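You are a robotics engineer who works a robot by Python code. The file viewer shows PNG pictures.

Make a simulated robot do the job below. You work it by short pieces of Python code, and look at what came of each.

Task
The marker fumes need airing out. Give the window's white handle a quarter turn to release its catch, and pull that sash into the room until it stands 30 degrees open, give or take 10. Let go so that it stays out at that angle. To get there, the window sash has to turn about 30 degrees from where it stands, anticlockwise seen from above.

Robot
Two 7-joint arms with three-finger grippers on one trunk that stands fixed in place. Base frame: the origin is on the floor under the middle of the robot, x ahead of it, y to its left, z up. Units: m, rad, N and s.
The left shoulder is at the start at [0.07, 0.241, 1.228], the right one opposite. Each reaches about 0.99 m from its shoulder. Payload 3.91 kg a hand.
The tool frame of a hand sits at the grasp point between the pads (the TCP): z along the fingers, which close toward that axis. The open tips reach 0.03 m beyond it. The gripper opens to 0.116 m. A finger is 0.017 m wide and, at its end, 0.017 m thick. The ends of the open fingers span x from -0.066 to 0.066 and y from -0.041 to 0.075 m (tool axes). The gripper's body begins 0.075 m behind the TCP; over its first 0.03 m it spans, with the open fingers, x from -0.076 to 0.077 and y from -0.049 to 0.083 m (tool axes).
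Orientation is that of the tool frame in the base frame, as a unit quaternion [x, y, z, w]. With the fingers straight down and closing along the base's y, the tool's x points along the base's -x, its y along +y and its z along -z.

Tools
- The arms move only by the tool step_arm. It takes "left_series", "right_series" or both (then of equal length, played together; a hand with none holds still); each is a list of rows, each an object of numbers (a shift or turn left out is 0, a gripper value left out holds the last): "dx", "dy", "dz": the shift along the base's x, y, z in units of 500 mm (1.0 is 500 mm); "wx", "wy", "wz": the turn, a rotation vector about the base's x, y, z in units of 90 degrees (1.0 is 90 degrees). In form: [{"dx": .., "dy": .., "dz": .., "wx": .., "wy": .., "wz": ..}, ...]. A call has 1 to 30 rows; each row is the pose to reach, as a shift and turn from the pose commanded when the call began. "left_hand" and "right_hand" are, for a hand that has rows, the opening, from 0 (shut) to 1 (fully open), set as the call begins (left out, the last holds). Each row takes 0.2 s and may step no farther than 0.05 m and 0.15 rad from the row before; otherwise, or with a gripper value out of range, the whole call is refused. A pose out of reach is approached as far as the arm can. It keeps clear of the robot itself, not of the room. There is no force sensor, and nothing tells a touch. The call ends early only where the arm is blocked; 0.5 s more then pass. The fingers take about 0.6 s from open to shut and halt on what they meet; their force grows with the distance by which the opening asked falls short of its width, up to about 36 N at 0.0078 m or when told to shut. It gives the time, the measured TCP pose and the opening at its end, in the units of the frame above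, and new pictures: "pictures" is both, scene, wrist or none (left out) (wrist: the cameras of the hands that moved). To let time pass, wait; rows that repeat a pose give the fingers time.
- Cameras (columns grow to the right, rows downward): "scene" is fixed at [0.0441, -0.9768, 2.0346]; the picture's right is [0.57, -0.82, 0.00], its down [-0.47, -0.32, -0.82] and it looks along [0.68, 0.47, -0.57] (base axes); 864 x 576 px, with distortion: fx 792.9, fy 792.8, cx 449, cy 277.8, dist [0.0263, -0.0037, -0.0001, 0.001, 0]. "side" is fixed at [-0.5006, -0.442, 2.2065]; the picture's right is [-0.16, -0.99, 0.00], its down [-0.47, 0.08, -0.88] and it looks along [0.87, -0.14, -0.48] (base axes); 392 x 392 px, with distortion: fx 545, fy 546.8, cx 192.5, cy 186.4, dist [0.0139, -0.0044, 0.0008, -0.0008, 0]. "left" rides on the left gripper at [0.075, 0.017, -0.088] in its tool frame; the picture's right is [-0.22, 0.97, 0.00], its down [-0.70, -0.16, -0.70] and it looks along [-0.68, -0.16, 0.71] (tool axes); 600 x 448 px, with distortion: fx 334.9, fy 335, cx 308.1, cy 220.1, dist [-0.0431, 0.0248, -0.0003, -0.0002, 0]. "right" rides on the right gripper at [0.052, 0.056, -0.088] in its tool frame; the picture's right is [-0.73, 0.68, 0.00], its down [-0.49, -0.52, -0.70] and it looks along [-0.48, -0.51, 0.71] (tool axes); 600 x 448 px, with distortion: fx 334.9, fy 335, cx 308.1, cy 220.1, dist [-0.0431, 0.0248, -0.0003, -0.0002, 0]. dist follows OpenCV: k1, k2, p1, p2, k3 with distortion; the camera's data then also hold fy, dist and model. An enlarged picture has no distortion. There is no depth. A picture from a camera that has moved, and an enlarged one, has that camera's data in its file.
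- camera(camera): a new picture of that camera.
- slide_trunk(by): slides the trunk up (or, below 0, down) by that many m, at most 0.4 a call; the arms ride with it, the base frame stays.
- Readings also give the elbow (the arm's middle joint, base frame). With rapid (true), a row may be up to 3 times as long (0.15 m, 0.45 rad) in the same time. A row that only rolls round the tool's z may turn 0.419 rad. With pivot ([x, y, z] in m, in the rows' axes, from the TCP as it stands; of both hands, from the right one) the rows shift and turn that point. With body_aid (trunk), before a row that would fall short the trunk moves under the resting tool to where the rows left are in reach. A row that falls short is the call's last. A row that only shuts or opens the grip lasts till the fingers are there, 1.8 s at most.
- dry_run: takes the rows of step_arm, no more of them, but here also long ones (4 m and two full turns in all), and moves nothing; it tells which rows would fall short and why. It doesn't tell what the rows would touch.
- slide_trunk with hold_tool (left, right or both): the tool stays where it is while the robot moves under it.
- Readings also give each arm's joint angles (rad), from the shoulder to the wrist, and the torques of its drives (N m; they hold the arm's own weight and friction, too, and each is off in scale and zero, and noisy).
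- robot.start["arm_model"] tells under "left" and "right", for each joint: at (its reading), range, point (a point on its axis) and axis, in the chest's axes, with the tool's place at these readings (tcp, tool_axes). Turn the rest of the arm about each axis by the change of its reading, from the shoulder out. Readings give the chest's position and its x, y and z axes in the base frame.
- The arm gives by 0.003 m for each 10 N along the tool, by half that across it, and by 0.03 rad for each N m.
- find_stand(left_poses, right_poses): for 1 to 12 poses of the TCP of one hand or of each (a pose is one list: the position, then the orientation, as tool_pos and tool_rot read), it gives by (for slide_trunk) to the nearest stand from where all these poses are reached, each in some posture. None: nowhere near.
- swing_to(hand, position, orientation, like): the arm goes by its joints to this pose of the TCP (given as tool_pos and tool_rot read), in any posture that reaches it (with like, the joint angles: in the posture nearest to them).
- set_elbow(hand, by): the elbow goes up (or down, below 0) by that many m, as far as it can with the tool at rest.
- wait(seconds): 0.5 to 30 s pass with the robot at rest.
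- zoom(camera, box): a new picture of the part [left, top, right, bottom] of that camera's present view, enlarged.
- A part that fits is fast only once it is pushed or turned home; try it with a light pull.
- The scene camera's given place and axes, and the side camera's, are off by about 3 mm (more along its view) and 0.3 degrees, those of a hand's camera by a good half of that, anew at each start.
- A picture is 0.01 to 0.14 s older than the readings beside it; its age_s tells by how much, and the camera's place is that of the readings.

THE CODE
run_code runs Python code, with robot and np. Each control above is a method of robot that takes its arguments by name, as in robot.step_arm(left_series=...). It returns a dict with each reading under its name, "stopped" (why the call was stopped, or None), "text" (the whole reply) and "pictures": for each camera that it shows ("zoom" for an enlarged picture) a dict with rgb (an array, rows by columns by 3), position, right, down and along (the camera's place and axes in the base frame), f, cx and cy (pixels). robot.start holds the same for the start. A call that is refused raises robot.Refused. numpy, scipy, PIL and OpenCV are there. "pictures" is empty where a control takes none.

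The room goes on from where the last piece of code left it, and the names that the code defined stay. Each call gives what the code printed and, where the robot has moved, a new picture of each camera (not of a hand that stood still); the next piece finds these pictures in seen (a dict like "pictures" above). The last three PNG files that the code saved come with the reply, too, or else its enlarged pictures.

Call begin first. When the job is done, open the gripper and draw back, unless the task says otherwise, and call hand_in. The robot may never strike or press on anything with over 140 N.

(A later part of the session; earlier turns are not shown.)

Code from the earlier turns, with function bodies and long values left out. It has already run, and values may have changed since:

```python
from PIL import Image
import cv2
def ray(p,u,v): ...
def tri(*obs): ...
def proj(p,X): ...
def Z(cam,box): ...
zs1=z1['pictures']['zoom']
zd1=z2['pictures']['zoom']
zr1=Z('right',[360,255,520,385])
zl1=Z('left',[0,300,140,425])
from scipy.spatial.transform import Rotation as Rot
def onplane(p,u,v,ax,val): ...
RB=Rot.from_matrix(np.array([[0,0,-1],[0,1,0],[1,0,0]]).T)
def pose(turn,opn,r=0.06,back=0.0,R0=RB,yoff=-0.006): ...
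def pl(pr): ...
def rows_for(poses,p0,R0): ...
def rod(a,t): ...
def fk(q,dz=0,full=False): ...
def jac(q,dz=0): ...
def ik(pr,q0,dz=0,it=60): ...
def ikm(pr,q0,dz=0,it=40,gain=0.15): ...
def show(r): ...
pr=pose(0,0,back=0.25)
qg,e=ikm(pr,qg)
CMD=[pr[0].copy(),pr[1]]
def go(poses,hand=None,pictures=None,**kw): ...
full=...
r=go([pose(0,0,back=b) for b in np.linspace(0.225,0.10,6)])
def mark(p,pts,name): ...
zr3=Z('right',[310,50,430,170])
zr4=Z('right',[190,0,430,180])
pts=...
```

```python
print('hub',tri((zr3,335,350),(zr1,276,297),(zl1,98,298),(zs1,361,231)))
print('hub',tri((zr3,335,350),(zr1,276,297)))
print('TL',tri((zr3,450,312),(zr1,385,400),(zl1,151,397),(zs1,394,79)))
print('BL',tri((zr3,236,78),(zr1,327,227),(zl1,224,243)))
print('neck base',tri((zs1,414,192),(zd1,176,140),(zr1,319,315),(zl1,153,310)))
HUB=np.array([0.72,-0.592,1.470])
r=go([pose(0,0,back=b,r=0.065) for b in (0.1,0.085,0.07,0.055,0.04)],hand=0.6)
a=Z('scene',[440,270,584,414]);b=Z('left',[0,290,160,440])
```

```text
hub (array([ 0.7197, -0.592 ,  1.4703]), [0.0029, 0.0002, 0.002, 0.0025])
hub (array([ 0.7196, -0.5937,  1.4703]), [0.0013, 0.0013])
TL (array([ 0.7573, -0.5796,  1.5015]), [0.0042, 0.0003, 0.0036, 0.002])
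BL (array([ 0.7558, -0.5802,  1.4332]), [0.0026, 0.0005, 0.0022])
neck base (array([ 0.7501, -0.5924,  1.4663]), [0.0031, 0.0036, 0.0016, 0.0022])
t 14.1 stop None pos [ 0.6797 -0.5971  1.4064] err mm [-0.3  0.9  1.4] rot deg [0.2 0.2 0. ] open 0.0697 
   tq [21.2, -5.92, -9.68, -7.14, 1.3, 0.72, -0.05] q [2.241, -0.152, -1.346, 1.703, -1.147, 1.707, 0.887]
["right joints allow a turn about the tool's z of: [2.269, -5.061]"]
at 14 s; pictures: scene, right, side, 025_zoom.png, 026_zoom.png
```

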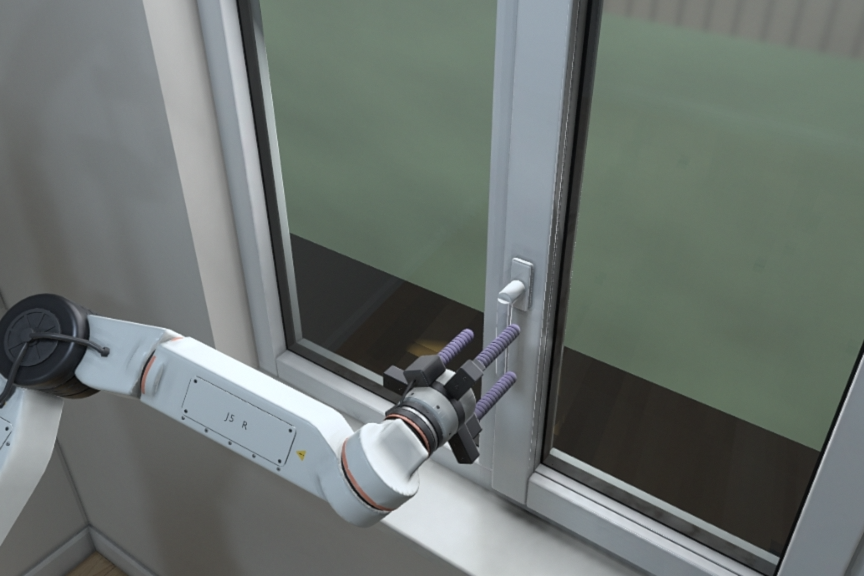

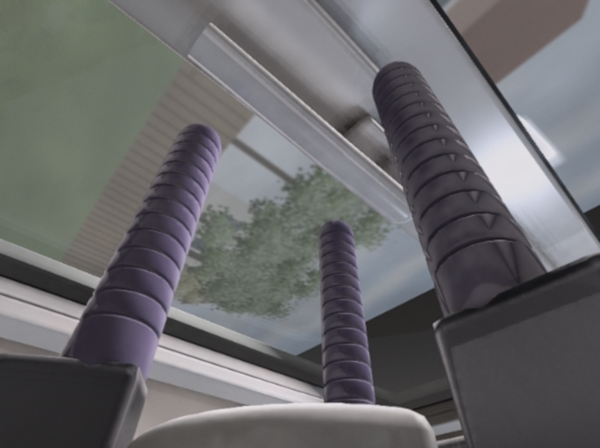

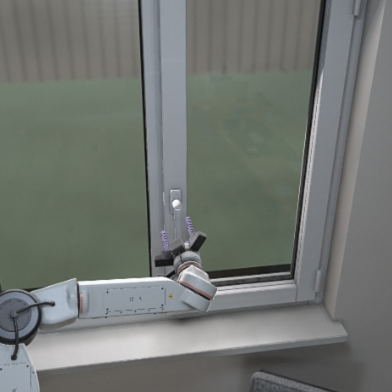

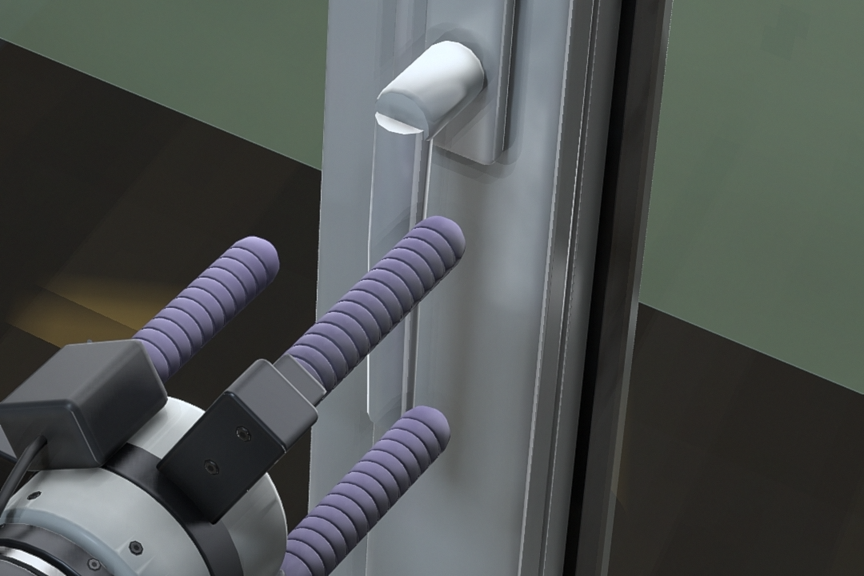

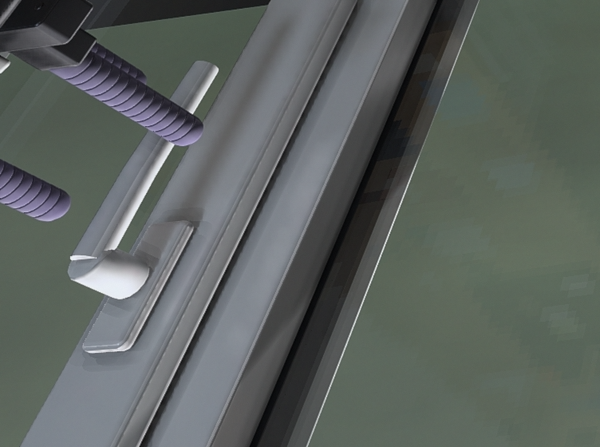

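```python
r=go([pose(0,0,back=b,r=0.065) for b in (0.03,0.02,0.01,0.0,0.0)])
r=go([pose(0,0,r=0.065)]*3,hand=0.38)
r=go([pose(0,0,r=0.065)]*4,hand=0.0)
a=Z('scene',[440,270,584,414]);b=Z('left',[0,290,160,440])
```

```text
t 15.5 stop None pos [ 0.7191 -0.5969  1.4052] err mm [-0.9  1.1  0.2] rot deg [0.2 0.2 0.2] open 0.0697 
   tq [21.64, -5.55, -10.11, -7.07, 1.21, 0.63, -0.01] q [2.203, -0.133, -1.33, 1.588, -1.073, 1.6, 0.965]
["right joints allow a turn about the tool's z of: [2.269, -5.061]"]
t 16.7 stop None pos [ 0.7195 -0.5966  1.4054] err mm [-0.5  1.4  0.4] rot deg [-0.2  0.   0.2] open 0.0436 
   tq [22.25, -4.99, -10.03, -7.06, 1.19, 0.66, 0.04] q [2.201, -0.133, -1.33, 1.59, -1.068, 1.6, 0.958]
["right joints allow a turn about the tool's z of: [2.269, -5.061]"]
t 18.1 stop None pos [ 0.7179 -0.6006  1.4058] err mm [-2.1 -2.6  0.8] rot deg [-0.1 -0.2 -0.1] open 0.0271 
   tq [20.22, -7.64, -7.75, -7.75, 0.31, 1.27, 0.02] q [2.203, -0.131, -1.33, 1.588, -1.068, 1.597, 0.96]
["right joints allow a turn about the tool's z of: [2.269, -5.061]"]
at 18 s; pictures: scene, right, side, 031_zoom.png, 032_zoom.png
```

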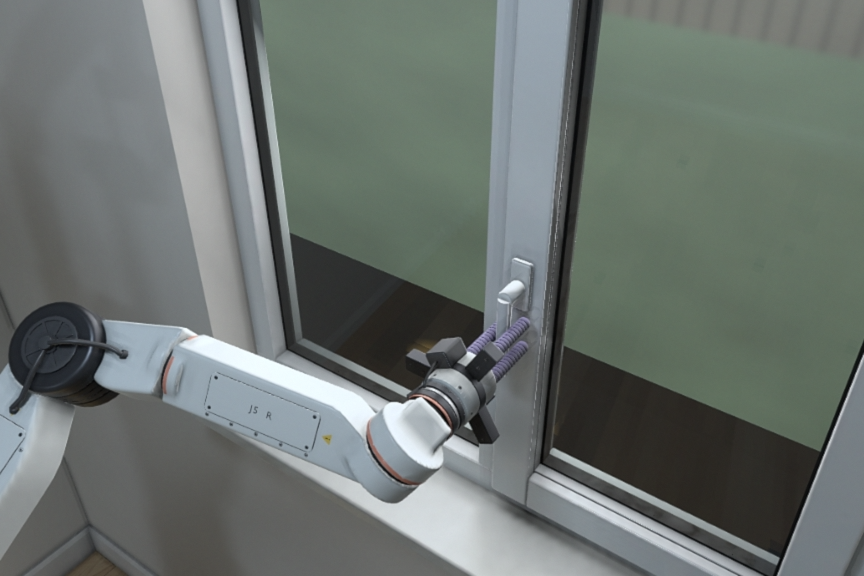

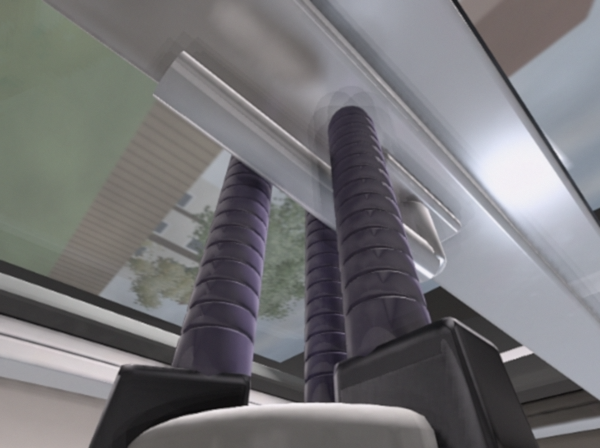

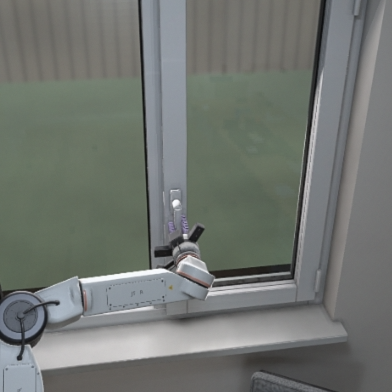

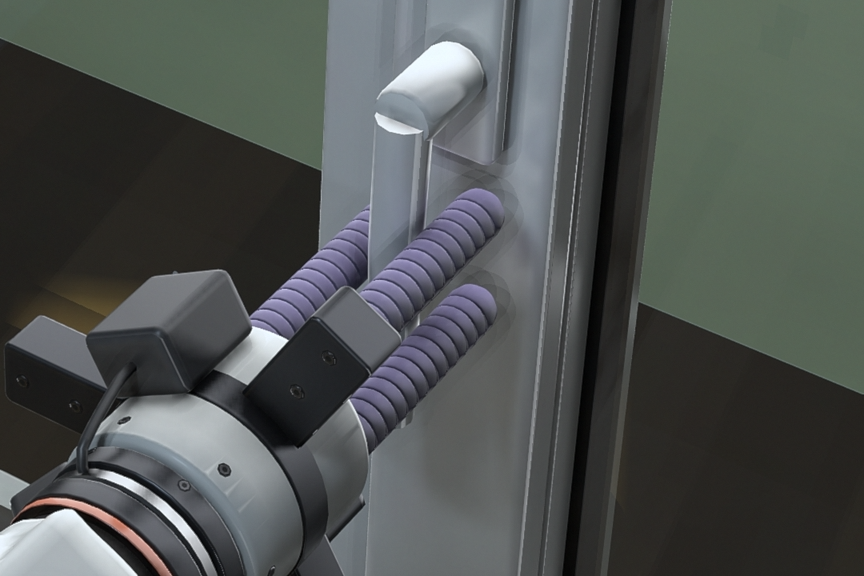

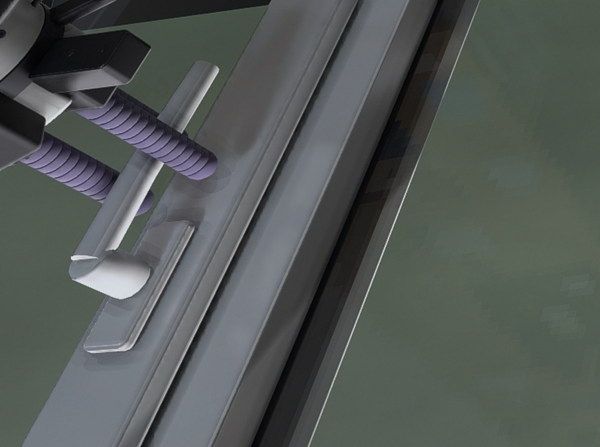

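```python
HUB=np.array([0.719,-0.595,1.470])
def G(t,o,back=0): return pose(t,o,r=0.065,back=back,yoff=-0.0055)
def wrench(r,tq0):
    q=np.array(r['right_joint angles']);J=jac(q)
    return np.linalg.lstsq(J.T,np.array(r['right_joint torques'])-tq0,rcond=None)[0].round(1)
r=go([G(0,0)]*2)
r=go([G(t,0) for t in (2,4,6,8)])
if not r['stopped'] and np.linalg.norm(np.array(r['right_tool_pos'])-CMD[0])<0.005:
    r=go([G(t,0) for t in (10,12.5,15)])
a=Z('scene',[440,270,584,414]);b=Z('side',[140,175,220,255])
```

```text
t 18.6 stop None pos [ 0.7179 -0.6006  1.4058] err mm [-1.1 -0.1  0.8] rot deg [-0.1 -0.1  0.1] open 0.0271 
   tq [20.76, -6.14, -9.16, -6.86, 1.05, 0.76, -0.03] q [2.203, -0.126, -1.33, 1.587, -1.07, 1.6, 0.958]
["right joints allow a turn about the tool's z of: [2.269, -5.061]"]
t 19.7 stop None pos [ 0.7197 -0.5999  1.4086] err mm [0.7 9.6 2.2] rot deg [ 3.6 -0.   0.5] open 0.0287 
   tq [21.98, 1.5, -14.14, -6.27, 1.56, -2.48, -1.86] q [2.189, -0.11, -1.342, 1.566, -1.073, 1.62, 0.887]
["right joints allow a turn about the tool's z of: [2.443, -4.887]"]
at 20 s; pictures: scene, right, left, side, 036_zoom.png, 037_zoom.png
```

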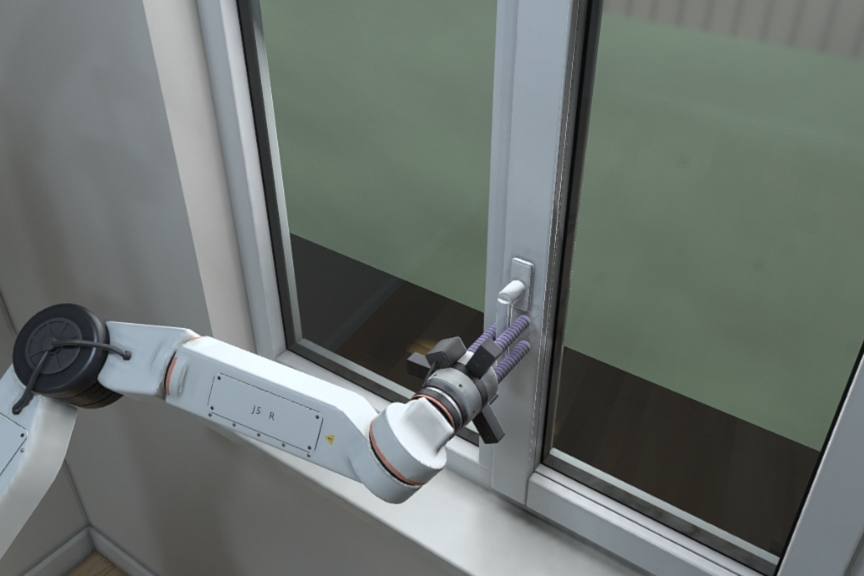

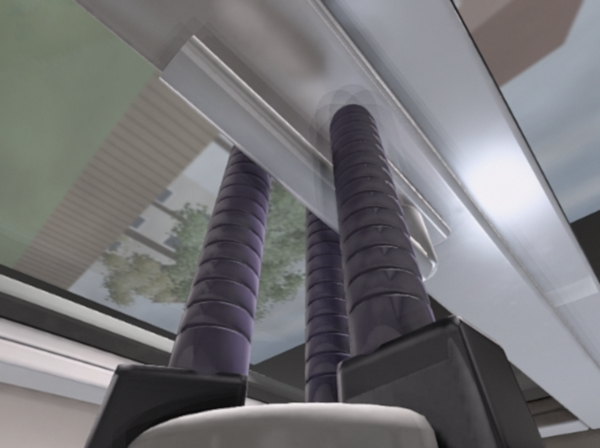

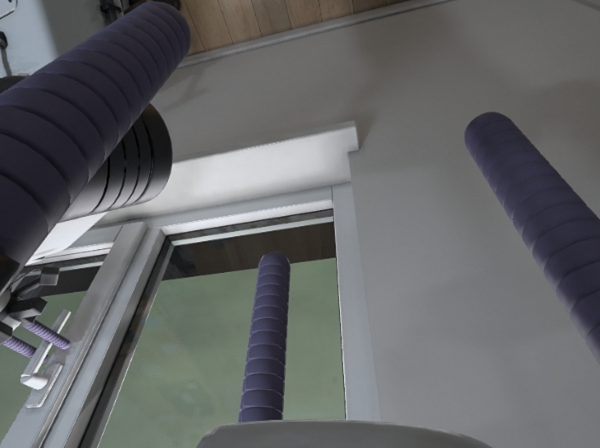

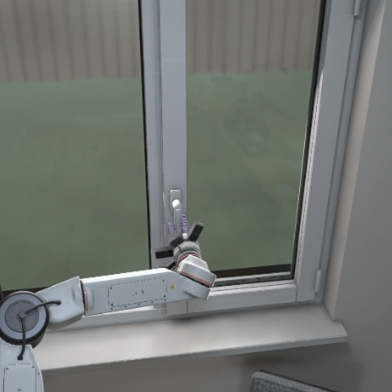

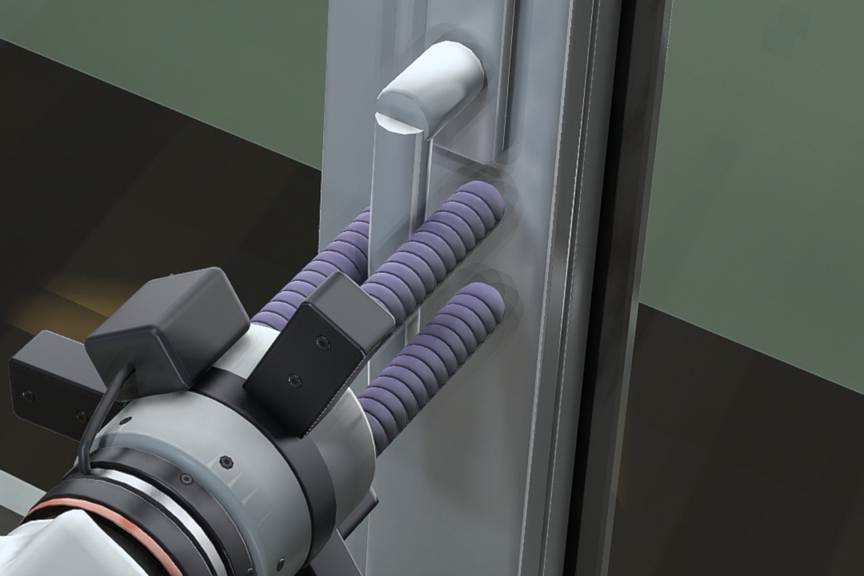

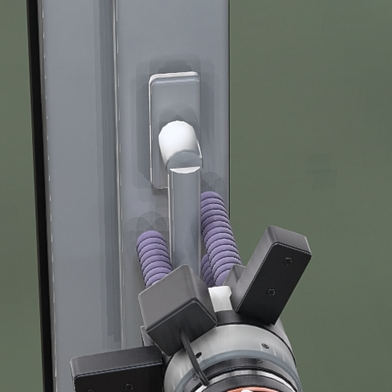

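```python
r=go([G(t,0) for t in (5,2,0,0)])
r=go([G(t,0) for t in (-2,-4,-6,-8)])
a=Z('scene',[440,270,584,414]);b=Z('side',[140,175,220,255])
```

```text
t 20.6 stop None pos [ 0.7183 -0.5998  1.4066] err mm [-0.7  0.7  1.6] rot deg [-0.2  0.   0.2] open 0.0273 
   tq [19.96, -3.76, -8.57, -6.2, 0.34, 0.31, 0.15] q [2.208, -0.124, -1.325, 1.585, -1.075, 1.6, 0.953]
["right joints allow a turn about the tool's z of: [2.269, -5.061]"]
t 21.8 stop None pos [ 0.7178 -0.6003  1.4068] err mm [-1.2 -8.9  1.9] rot deg [-4.5 -0.3 -0.6] open 0.0283 
   tq [18.48, -15.0, -1.22, -8.14, -0.49, 4.24, 2.58] q [2.225, -0.14, -1.309, 1.602, -1.07, 1.576, 1.012]
["right joints allow a turn about the tool's z of: [2.094, -5.236]"]
at 22 s; pictures: scene, right, left, side, 041_zoom.png, 042_zoom.png
```

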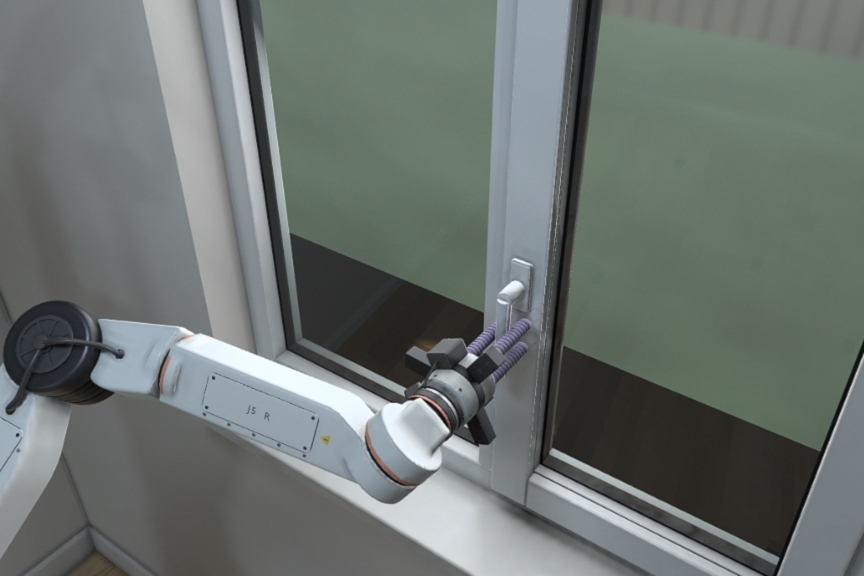

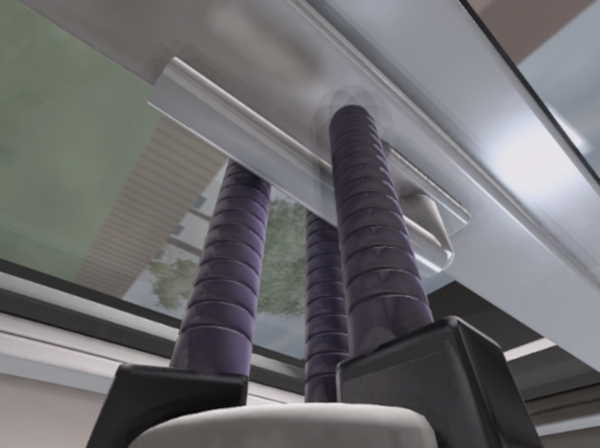

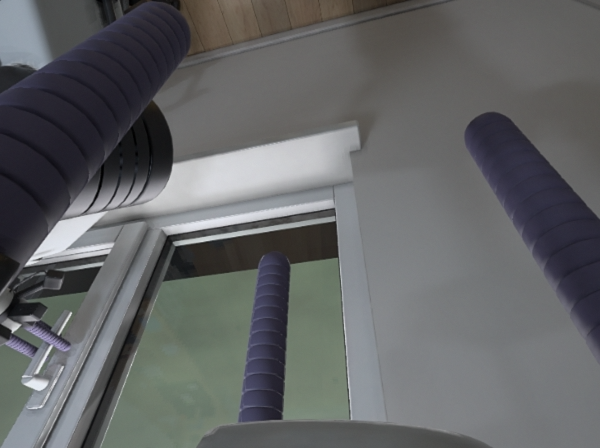

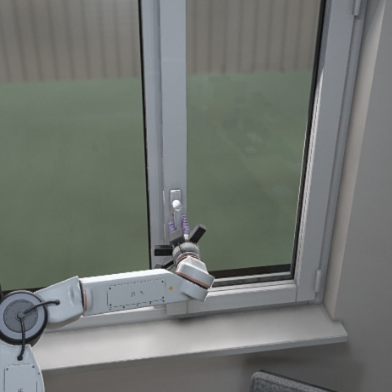

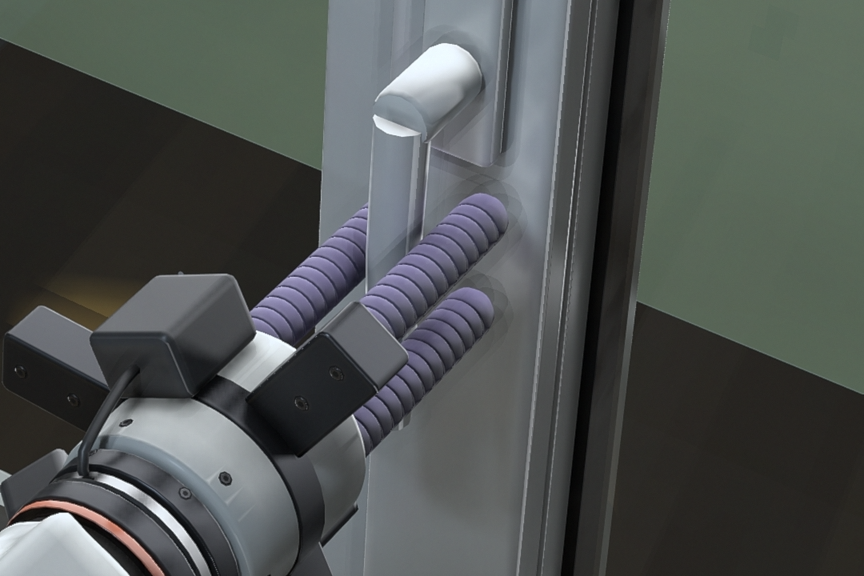

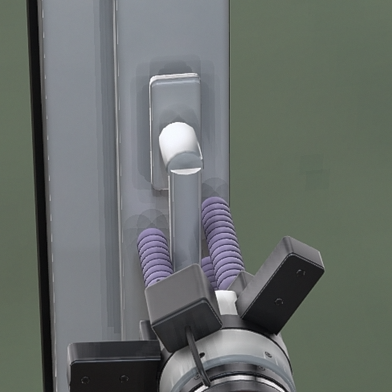

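```python
r=go([G(t,0) for t in (-5,-2,0,0)])
tq0=np.array([21.64, -5.55, -10.11, -7.07, 1.21, 0.63, -0.01])
for nm,q,t in [('+8',[2.189, -0.11, -1.342, 1.566, -1.073, 1.62, 0.887],[21.98, 1.5, -14.14, -6.27, 1.56, -2.48, -1.86]),('-8',[2.225, -0.14, -1.309, 1.602, -1.07, 1.576, 1.012],[18.48, -15.0, -1.22, -8.14, -0.49, 4.24, 2.58])]:
    print(nm,wrench({'right_joint angles':q,'right_joint torques':t},tq0))
import os;print(sorted(os.listdir('.')))
a=Z('scene',[440,270,584,414])
ims=[np.array(Image.open(f).convert('RGB')) for f in ('025_zoom.png','031_zoom.png','036_zoom.png','041_zoom.png')]+[a['rgb']]
Image.fromarray(np.hstack([cv2.resize(i[30:290,340:460],None,fx=2.2,fy=2.2,interpolation=cv2.INTER_CUBIC) for i in ims])).save('cmp.png')
```

```text
t 23.1 stop None pos [ 0.7187 -0.5996  1.4067] err mm [-0.3  0.9  1.7] rot deg [ 0.2 -0.1 -0.1] open 0.027 
   tq [19.38, -5.66, -8.17, -7.32, 0.3, 0.77, -0.02] q [2.201, -0.126, -1.328, 1.587, -1.068, 1.6, 0.96]
["right joints allow a turn about the tool's z of: [2.269, -5.061]"]
+8 [  5.4 -16.3   1.6  -1.8  -0.1   0.4]
-8 [-3.  21.5 -5.6  2.7  0.4 -0.2]
['.link', '.mark', '.new', '.shown', 'a.png', 'b.png', 'now.json', 'pics', 'printed.txt']
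Traceback (most recent call last):
  File "code15", line 7, in <module>
    ims=[np.array(Image.open(f).convert('RGB')) for f in ('025_zoom.png','031_zoom.png','036_zoom.png','041_zoom.png')]+[a['rgb']]
                  ~~~~~~~~~~^^^
FileNotFoundError: [Errno 2] No such file or directory: '025_zoom.png'
at 23 s; pictures: scene, right, left, side, 045_zoom.png
```

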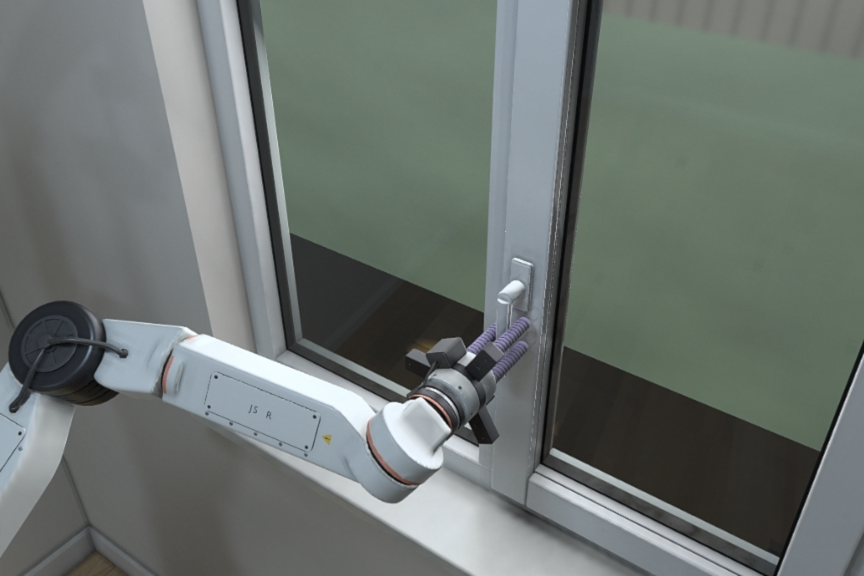

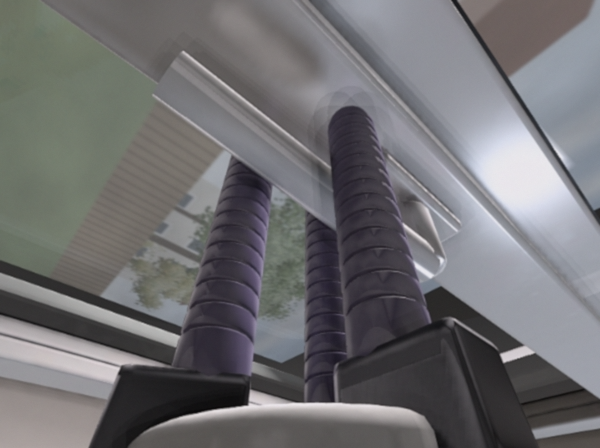

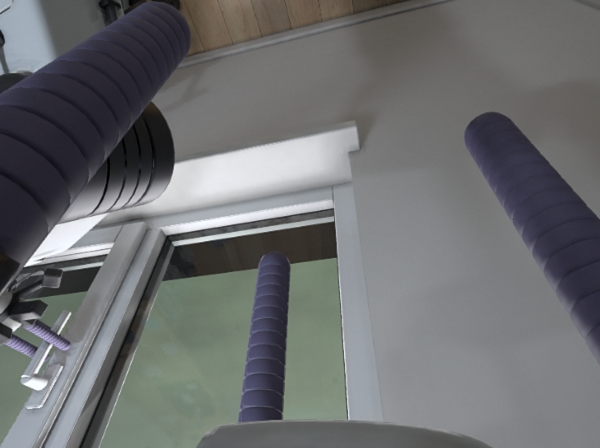

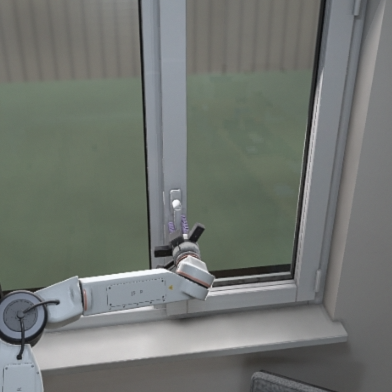

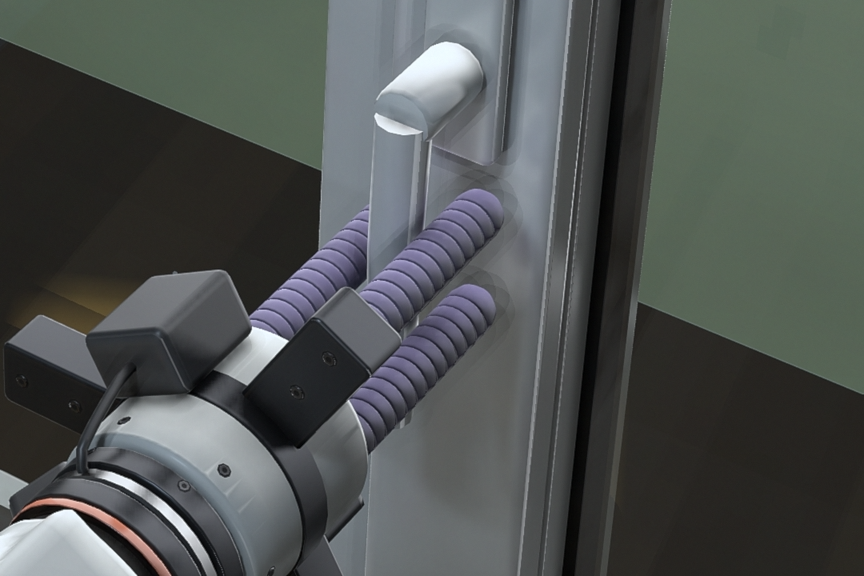

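```python
print(sorted(os.listdir('pics'))[-30:])
try:
    ims=[np.array(Image.open('pics/'+f).convert('RGB')) for f in ('025_zoom.png','031_zoom.png','036_zoom.png','041_zoom.png','045_zoom.png')]
    Image.fromarray(np.hstack([cv2.resize(i[30:290,340:460],None,fx=2.2,fy=2.2,interpolation=cv2.INTER_CUBIC) for i in ims])).save('cmp.png')
    ims=[np.array(Image.open('pics/'+f).convert('L')).astype(float) for f in ('003_zoom.png','037_zoom.png','042_zoom.png')]
    for y in (120,185,220,245):
        for i in ims: print(y,i[y:y+6,145:177].mean(0).astype(int))
except Exception as ex: print(ex)
```

```text
['038_left.json', '038_left.png', '038_right.json', '038_right.png', '038_scene.json', '038_scene.png', '038_side.json', '038_side.png', '041_zoom.json', '041_zoom.png', '042_zoom.json', '042_zoom.png', '043_left.json', '043_left.png', '043_right.json', '043_right.png', '043_scene.json', '043_scene.png', '043_side.json', '043_side.png', '045_zoom.json', '045_zoom.png', '046_left.json', '046_left.png', '046_right.json', '046_right.png', '046_scene.json', '046_scene.png', '046_side.json', '046_side.png']
120 [121 121 120 110 155 169 117 139 139 143 145 147 148 149 138 134 134 133
 132 131 135 156 175 193 198 206 207 214 221 220 226 236]
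120 [113 112 111 102 144 157 109 129 129 133 135 136 137 138 127 123 123 122
 120 118 125 146 166 185 190 199 203 209 216 216 222 232]
120 [114 113 111 105 120 213 116 119 128 132 134 136 137 139 134 129 127 129
 128 125 125 124 136 150 166 171 171 184 185 187 197 202]
185 [143 143 141 140 140 137 117 107 110 119 116 119 122 121 116 117 121 122
 119 117 121 119 130 199 149 108 135 164 132 133 137 140]
185 [131 130 128 127 126 123 106  95  99 108 106 108 111 111 106 107 112 112
 108 108 112 109 117 189 145 101 123 142 124 123 128 129]
185 [129 128 128 126 125 126 108  96  98 108 113 111 115 117 118 115 112 115
 121 120 118 117 110 145 183 112 109 137 145 117 126 128]
220 [156 157 157 157 158 154 153 154 154 155 150 145 145 143 142 143 143 142
 141 142 141 141 135 148 207 144 109 143 154 127 133 136]
220 [119 119 121 123 124 123 123 121 120 119 112 106 107 108 107 108 109 108
 107 106 107 115 116 116 173 142 104 118 131 125 122 126]
220 [120 121 121 119 117 113 116 115 114 113 117 111 107 107 106 107 107 107
 107 108 108 106 112 111 155 169 105 107 139 129 113 121]
245 [156 156 156 156 157 155 152 152 152 152 154 148 143 142 140 140 141 140
 140 140 141 140 140 132 164 191 122 121 153 143 128 135]
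245 [138 142 141 137 132 134 133 130 129 128 128 120 120 120 116 114 118 108
 100 100  99  98  92  96 109 157 101  91 127 118 106 115]
245 [126 130 135 130 131 132 132 131 130 130 127 124 114 115 112 108 115 108
 106 107 109  92  88  95 101 153 117  84 101 120 108 109]
at 23 s; pictures: cmp.png
```

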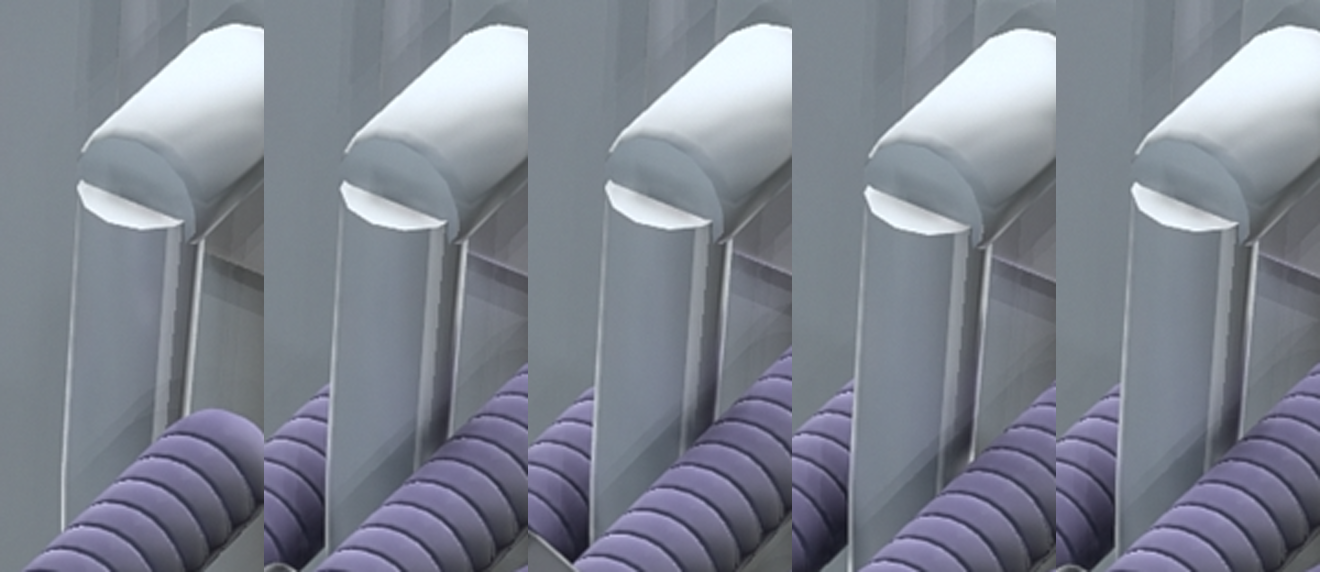

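```python
RR=0.092
def G(t,o,back=0,lead=0):
    p,R=pose(t+lead,o,r=RR,back=back,yoff=-0.005)
    return p,pose(t,o)[1]
r=go([pose(0,0,r=0.065,yoff=-0.0055)]*3,hand=0.5)
r=go([pose(0,0,r=x,yoff=-0.005) for x in (0.075,0.085,RR,RR)])
tq0=np.array(r['right_joint torques'])
r=go([G(0,0)]*4,hand=0.0)
def state(r):
    p=np.array(r['right_tool_pos'])-HUB
    ang=np.degrees(np.arctan2(-p[1],-p[2])-np.arctan2(0.005,RR));w=wrench(r,tq0)
    T=-(w[3]+p[1]*w[2]-p[2]*w[1])
    print('   lever angle',round(ang,1),'radius',round(np.hypot(p[1],p[2]),4),'wrench',w,'T',round(T,2));return ang,T
ang0,_=state(r)
for t in (3,5,7,9,11,13):
    r=go([G(t*0.6,0,lead=t*0.4)]*2);ang,T=state(r)
    if r['stopped'] or T>6 or ang-ang0>3:break
a=Z('scene',[440,270,584,414]);b=Z('side',[140,175,220,255])
```

```text
t 24.0 stop None pos [ 0.7189 -0.6006  1.4049] err mm [-0.1 -0.1 -0.1] rot deg [0.2 0.  0. ] open 0.0584 
   tq [22.19, -5.07, -9.91, -7.44, 1.21, 0.64, 0.08] q [2.199, -0.127, -1.326, 1.588, -1.068, 1.599, 0.96]
["right joints allow a turn about the tool's z of: [2.269, -5.061]"]
t 25.0 stop None pos [ 0.7197 -0.5992  1.3777] err mm [ 0.7  0.8 -0.3] rot deg [ 0.3  0.  -0.2] open 0.0584 
   tq [21.87, -5.59, -10.37, -7.44, 1.14, 0.71, 0.04] q [2.176, -0.127, -1.297, 1.621, -1.042, 1.62, 0.902]
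["right joints allow a turn about the tool's z of: [2.269, -5.061]"]
t 26.4 stop None pos [ 0.7193 -0.5991  1.3761] err mm [ 0.3  0.9 -1.9] rot deg [ 0.   0.1 -0.2] open 0.0275 
   tq [22.61, -6.79, -10.1, -7.22, 1.12, 1.17, 0.05] q [2.176, -0.127, -1.299, 1.623, -1.044, 1.621, 0.899]
["right joints allow a turn about the tool's z of: [2.269, -5.061]"]
   lever angle -0.6 radius 0.094 wrench [-3.1  3.8  0.   0.1 -0.1 -0.2] T -0.46
t 27.3 stop None pos [ 0.7194 -0.5992  1.3762] err mm [ 0.4  5.6 -2.2] rot deg [1.2 0.2 0.1] open 0.0275 
   tq [24.71, -2.28, -13.67, -7.17, 2.53, -0.45, -0.66] q [2.175, -0.12, -1.299, 1.616, -1.045, 1.625, 0.89]
["right joints allow a turn about the tool's z of: [2.443, -5.061]"]
   lever angle -0.5 radius 0.0939 wrench [ 1.3 -6.9  3.6 -0.6 -0.5 -0.6] T 1.26
t 27.8 stop None pos [ 0.7195 -0.5993  1.3762] err mm [ 0.5  8.7 -2.6] rot deg [2.2 0.  0.2] open 0.0275 
   tq [25.92, 0.15, -16.03, -7.7, 2.83, -1.04, -1.17] q [2.173, -0.113, -1.299, 1.611, -1.045, 1.63, 0.883]
["right joints allow a turn about the tool's z of: [2.443, -5.061]"]
   lever angle -0.5 radius 0.0939 wrench [  3.1 -14.5   6.6  -1.1  -0.1   0.4] T 2.49
t 28.4 stop None pos [ 0.7198 -0.6015  1.3781] err mm [ 0.8  9.7 -1.2] rot deg [2.3 0.  0.6] open 0.0275 
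   tq [26.39, 1.8, -17.56, -7.9, 3.35, -1.69, -1.18] q [2.168, -0.106, -1.302, 1.602, -1.049, 1.639, 0.862]
["right joints allow a turn about the tool's z of: [2.443, -5.061]"]
   lever angle 0.9 radius 0.0921 wrench [  6.1 -19.2   8.6  -1.2   0.1   0.3] T 3.02
t 29.2 stop None pos [ 0.719  -0.6035  1.3775] err mm [ 0.  10.8 -2.4] rot deg [1.8 0.1 0.6] open 0.0275 
   tq [26.07, 1.97, -16.79, -7.23, 3.42, -1.96, -1.04] q [2.152, -0.103, -1.319, 1.593, -1.045, 1.651, 0.843]
["right joints allow a turn about the tool's z of: [2.443, -5.061]"]
   lever angle 2.1 radius 0.0929 wrench [  6.4 -17.9   7.5  -1.   -0.2  -0.5] T 2.72
t 29.6 stop None pos [ 0.7186 -0.6071  1.3781] err mm [-0.4 10.4 -2.5] rot deg [1.6 0.1 0.6] open 0.0275 
   tq [27.79, 3.62, -17.85, -6.56, 3.53, -1.71, -0.75] q [2.149, -0.096, -1.325, 1.585, -1.045, 1.656, 0.82]
["right joints allow a turn about the tool's z of: [2.443, -4.887]"]
   lever angle 4.4 radius 0.0927 wrench [  3.5 -20.4   9.8  -0.6   0.2   0.2] T 2.59
at 30 s; pictures: scene, right, left, side, 055_zoom.png, 056_zoom.png
```

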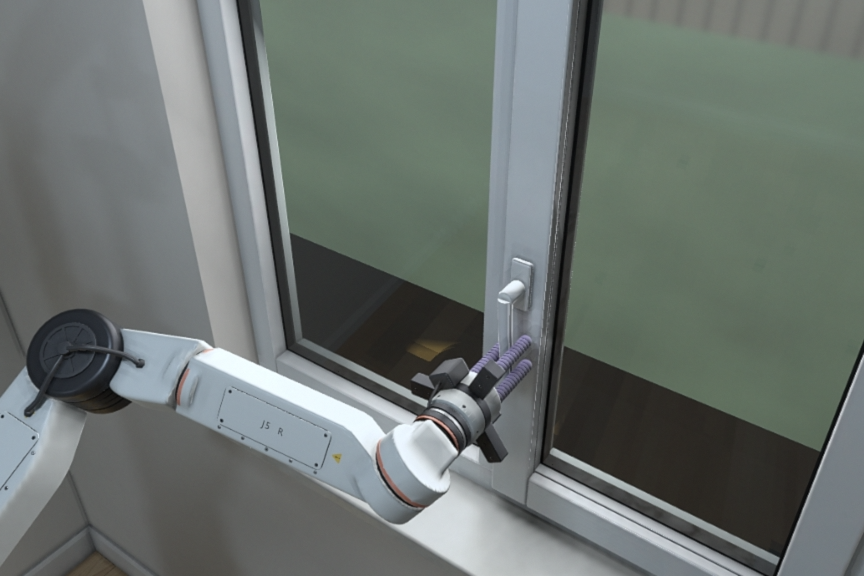

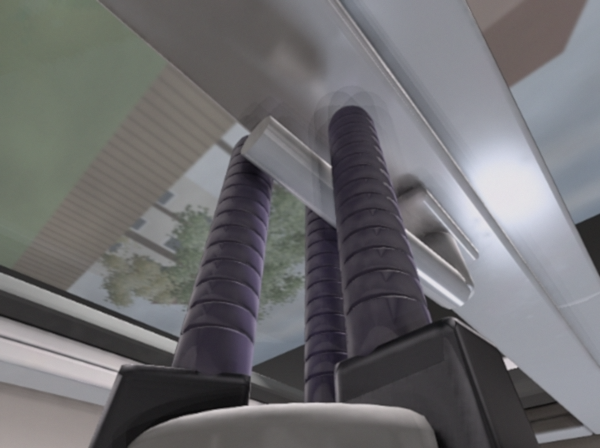

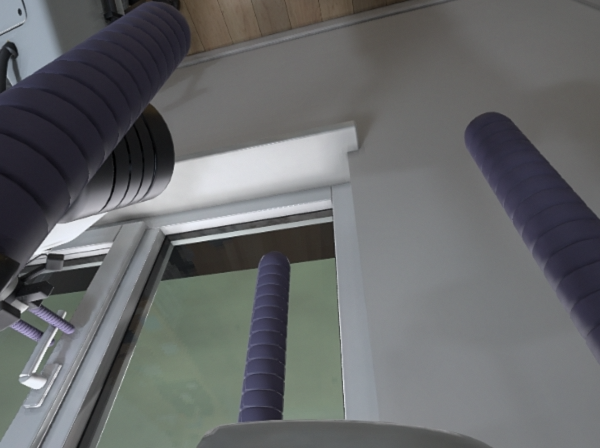

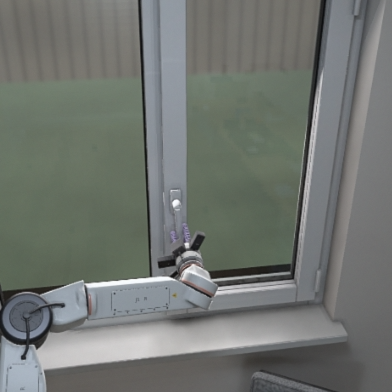

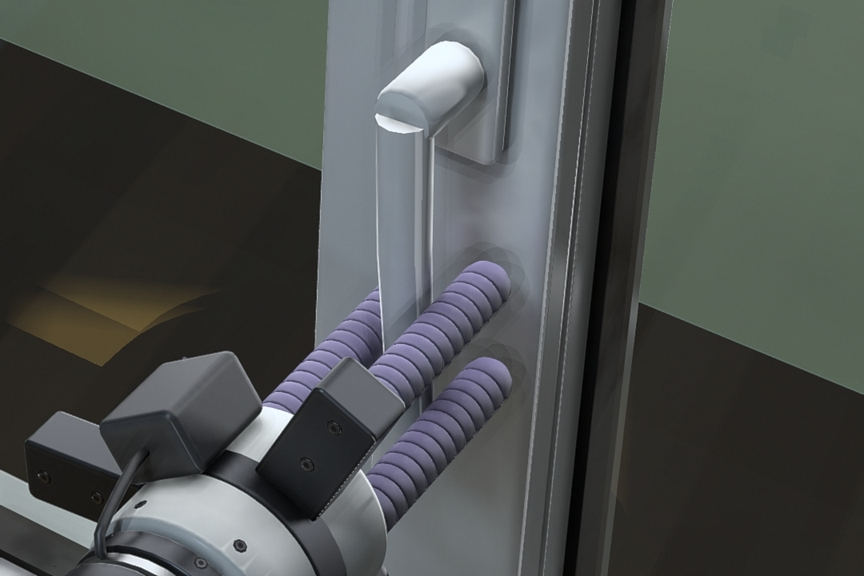

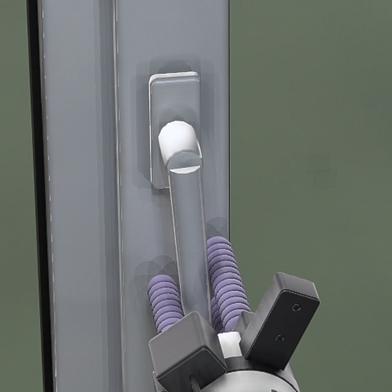

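```python
tcur=6.6
def quiet(f,*a,**k):
    import io,contextlib
    with contextlib.redirect_stdout(io.StringIO()): return f(*a,**k)
for t in (15,25,35,45,55,65,75):
    r=quiet(go,[G(x,0,lead=4.4) for x in np.linspace(tcur,t,4)[1:]]);tcur=t
    print(t,r['stopped'],r['right_tool_pos'],r['right_opening'],np.degrees((Rot.from_quat(r['right_tool_rot'])*RB.inv()).as_rotvec()).round(1));ang,T=state(r)
    if r['stopped'] or t+4.4-ang>11:break
a=Z('scene',[460,250,604,394]);b=Z('side',[150,170,230,250])
```

```text
15 None [0.7196, -0.6186, 1.3812] 0.0275 [-13.8   0.2   1. ]
   lever angle 11.8 radius 0.0919 wrench [  2.8 -17.3  12.8  -0.5  -0.2  -0.7] T 2.34
25 None [0.719, -0.6357, 1.3872] 0.0275 [-23.7   0.3   0.5]
   lever angle 23.1 radius 0.0923 wrench [  4.4 -19.5  14.5  -0.6  -0.1  -0.2] T 2.8
35 None [0.7204, -0.649, 1.3946] 0.0275 [-34.3   0.4   0.7]
   lever angle 32.5 radius 0.0927 wrench [  3.2 -14.3  16.6  -0.2  -0.5  -1.3] T 2.17
45 None [0.7197, -0.6594, 1.4056] 0.0275 [-44.2   0.6   0.8]
   lever angle 41.9 radius 0.0911 wrench [ 2.1 -9.9 18.4 -0.4 -0.5 -2.2] T 2.22
55 None [0.7187, -0.6706, 1.4176] 0.0273 [-54.    0.7   1. ]
   lever angle 52.2 radius 0.092 wrench [  3.  -10.9  19.4  -0.3  -0.6  -1.9] T 2.34
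65 None [0.7199, -0.6784, 1.4334] 0.0273 [-64.3   0.8   0.9]
   lever angle 63.2 radius 0.0911 wrench [ 0.4 -4.7 19.4 -0.3 -1.3 -3. ] T 2.09
75 None [0.7192, -0.684, 1.4468] 0.0273 [-73.9   0.7   0.9]
   lever angle 72.3 radius 0.092 wrench [-0.1 -4.2 19.9 -0.3 -1.5 -3.1] T 2.17
at 37 s; pictures: scene, right, left, side, 065_zoom.png, 066_zoom.png
```

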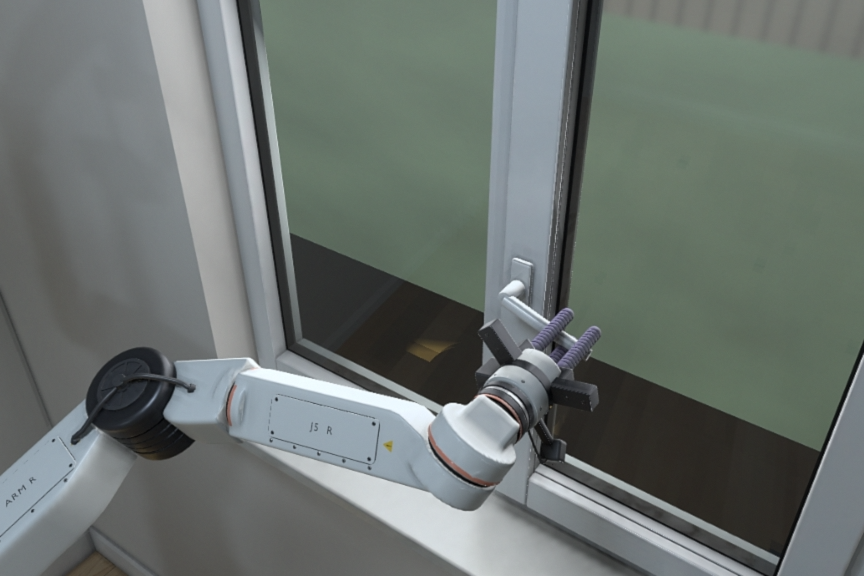

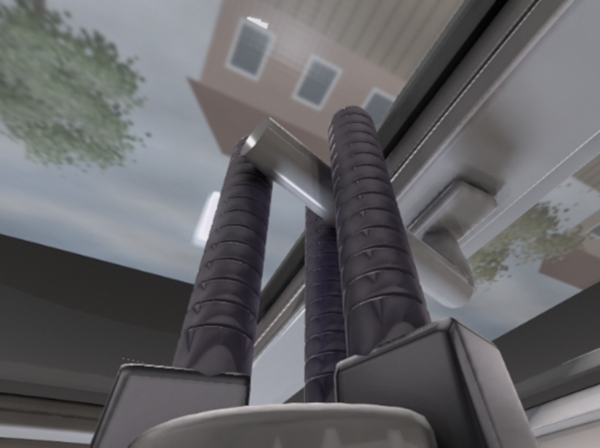

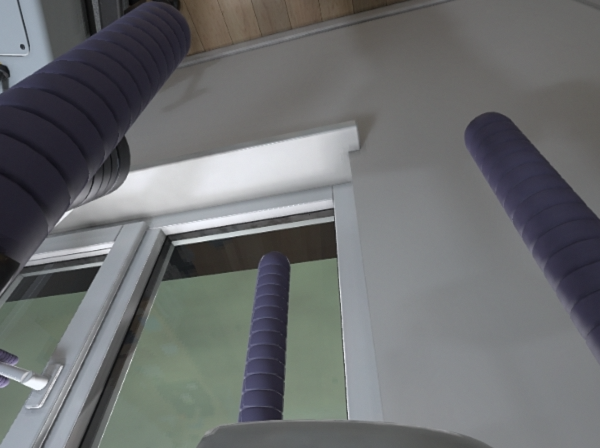

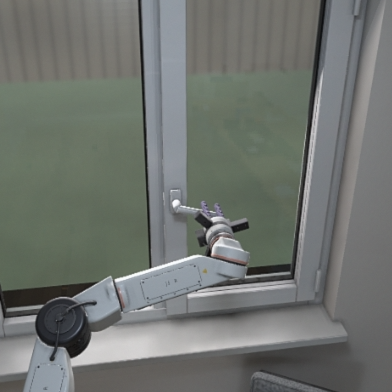

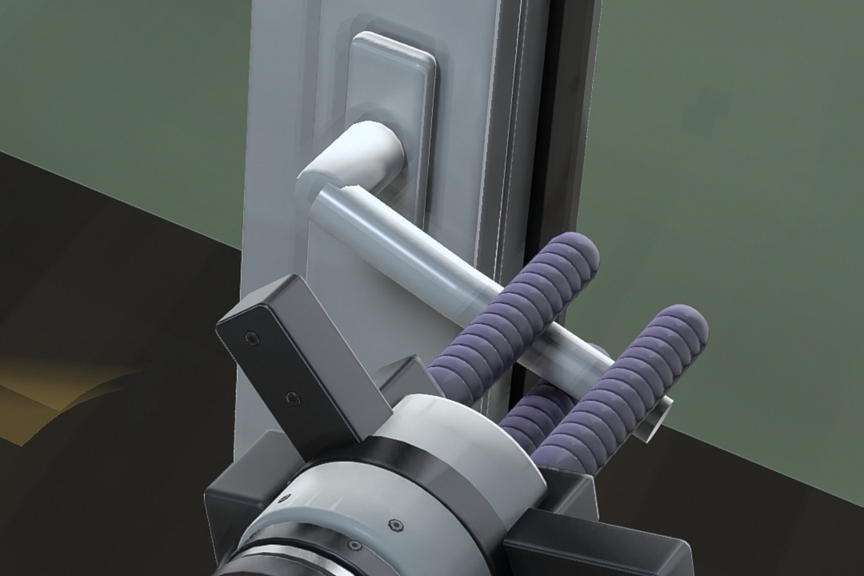

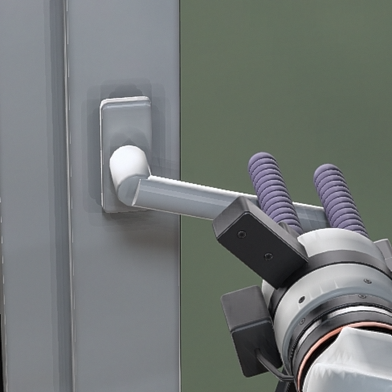

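```python
for t in (81,86,89,91,92.5):
    r=quiet(go,[G(x,0,lead=4.4) for x in np.linspace(tcur,t,3)[1:]]);tcur=t
    print(t,r['stopped'],r['right_tool_pos'],r['right_opening'],np.degrees((Rot.from_quat(r['right_tool_rot'])*RB.inv()).as_rotvec()).round(1));ang,T=state(r)
    if r['stopped'] or t+4.4-ang>10 or ang>89:break
r=go([G(90,0,lead=1.5),G(90,0),G(90,0)]);state(r)
a=Z('scene',[470,240,614,384]);b=Z('side',[155,170,235,250])
```

```text
81 None [0.7197, -0.6859, 1.4562] 0.0273 [-79.7   0.7   1. ]
   lever angle 78.3 radius 0.0919 wrench [-0.9 -0.6 19.4 -0.2 -1.8 -3.8] T 1.97
86 None [0.7191, -0.6854, 1.4642] 0.0273 [-84.7   0.8   1.2]
   lever angle 83.2 radius 0.0906 wrench [-1.4 -1.4 20.2 -0.5 -1.7 -2.7] T 2.33
89 None [0.7195, -0.6854, 1.4695] 0.0273 [-87.9   0.7   1. ]
   lever angle 86.6 radius 0.0904 wrench [-1.6  0.1 21.4 -0.3 -1.5 -2.9] T 2.23
91 None [0.719, -0.6851, 1.4715] 0.0273 [-89.7   1.    1.1]
   lever angle 87.8 radius 0.0901 wrench [-5.4  6.3 18.2 -0.4 -2.  -3.9] T 2.05
92.5 None [0.7197, -0.6855, 1.473] 0.0273 [-90.6   0.8   1. ]
   lever angle 88.8 radius 0.0905 wrench [-2.9  2.5 20.9 -0.6 -1.6 -2.8] T 2.5
t 40.7 stop None pos [ 0.7196 -0.6857  1.4729] err mm [ 0.6  1.3 -2.1] rot deg [-0.1  0.5  0.1] open 0.0273 
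   tq [25.18, -4.74, -11.22, -4.05, 2.13, 0.12, 0.01] q [1.997, 0.112, -1.709, 1.23, -0.935, 1.705, -0.307]
["right joints allow a turn about the tool's z of: [3.491, -3.316]"]
   lever angle 88.7 radius 0.0907 wrench [-8.   7.6 -1.4  0.2 -1.9 -2.8] T -0.3
at 41 s; pictures: scene, right, side, 074_zoom.png, 075_zoom.png
```

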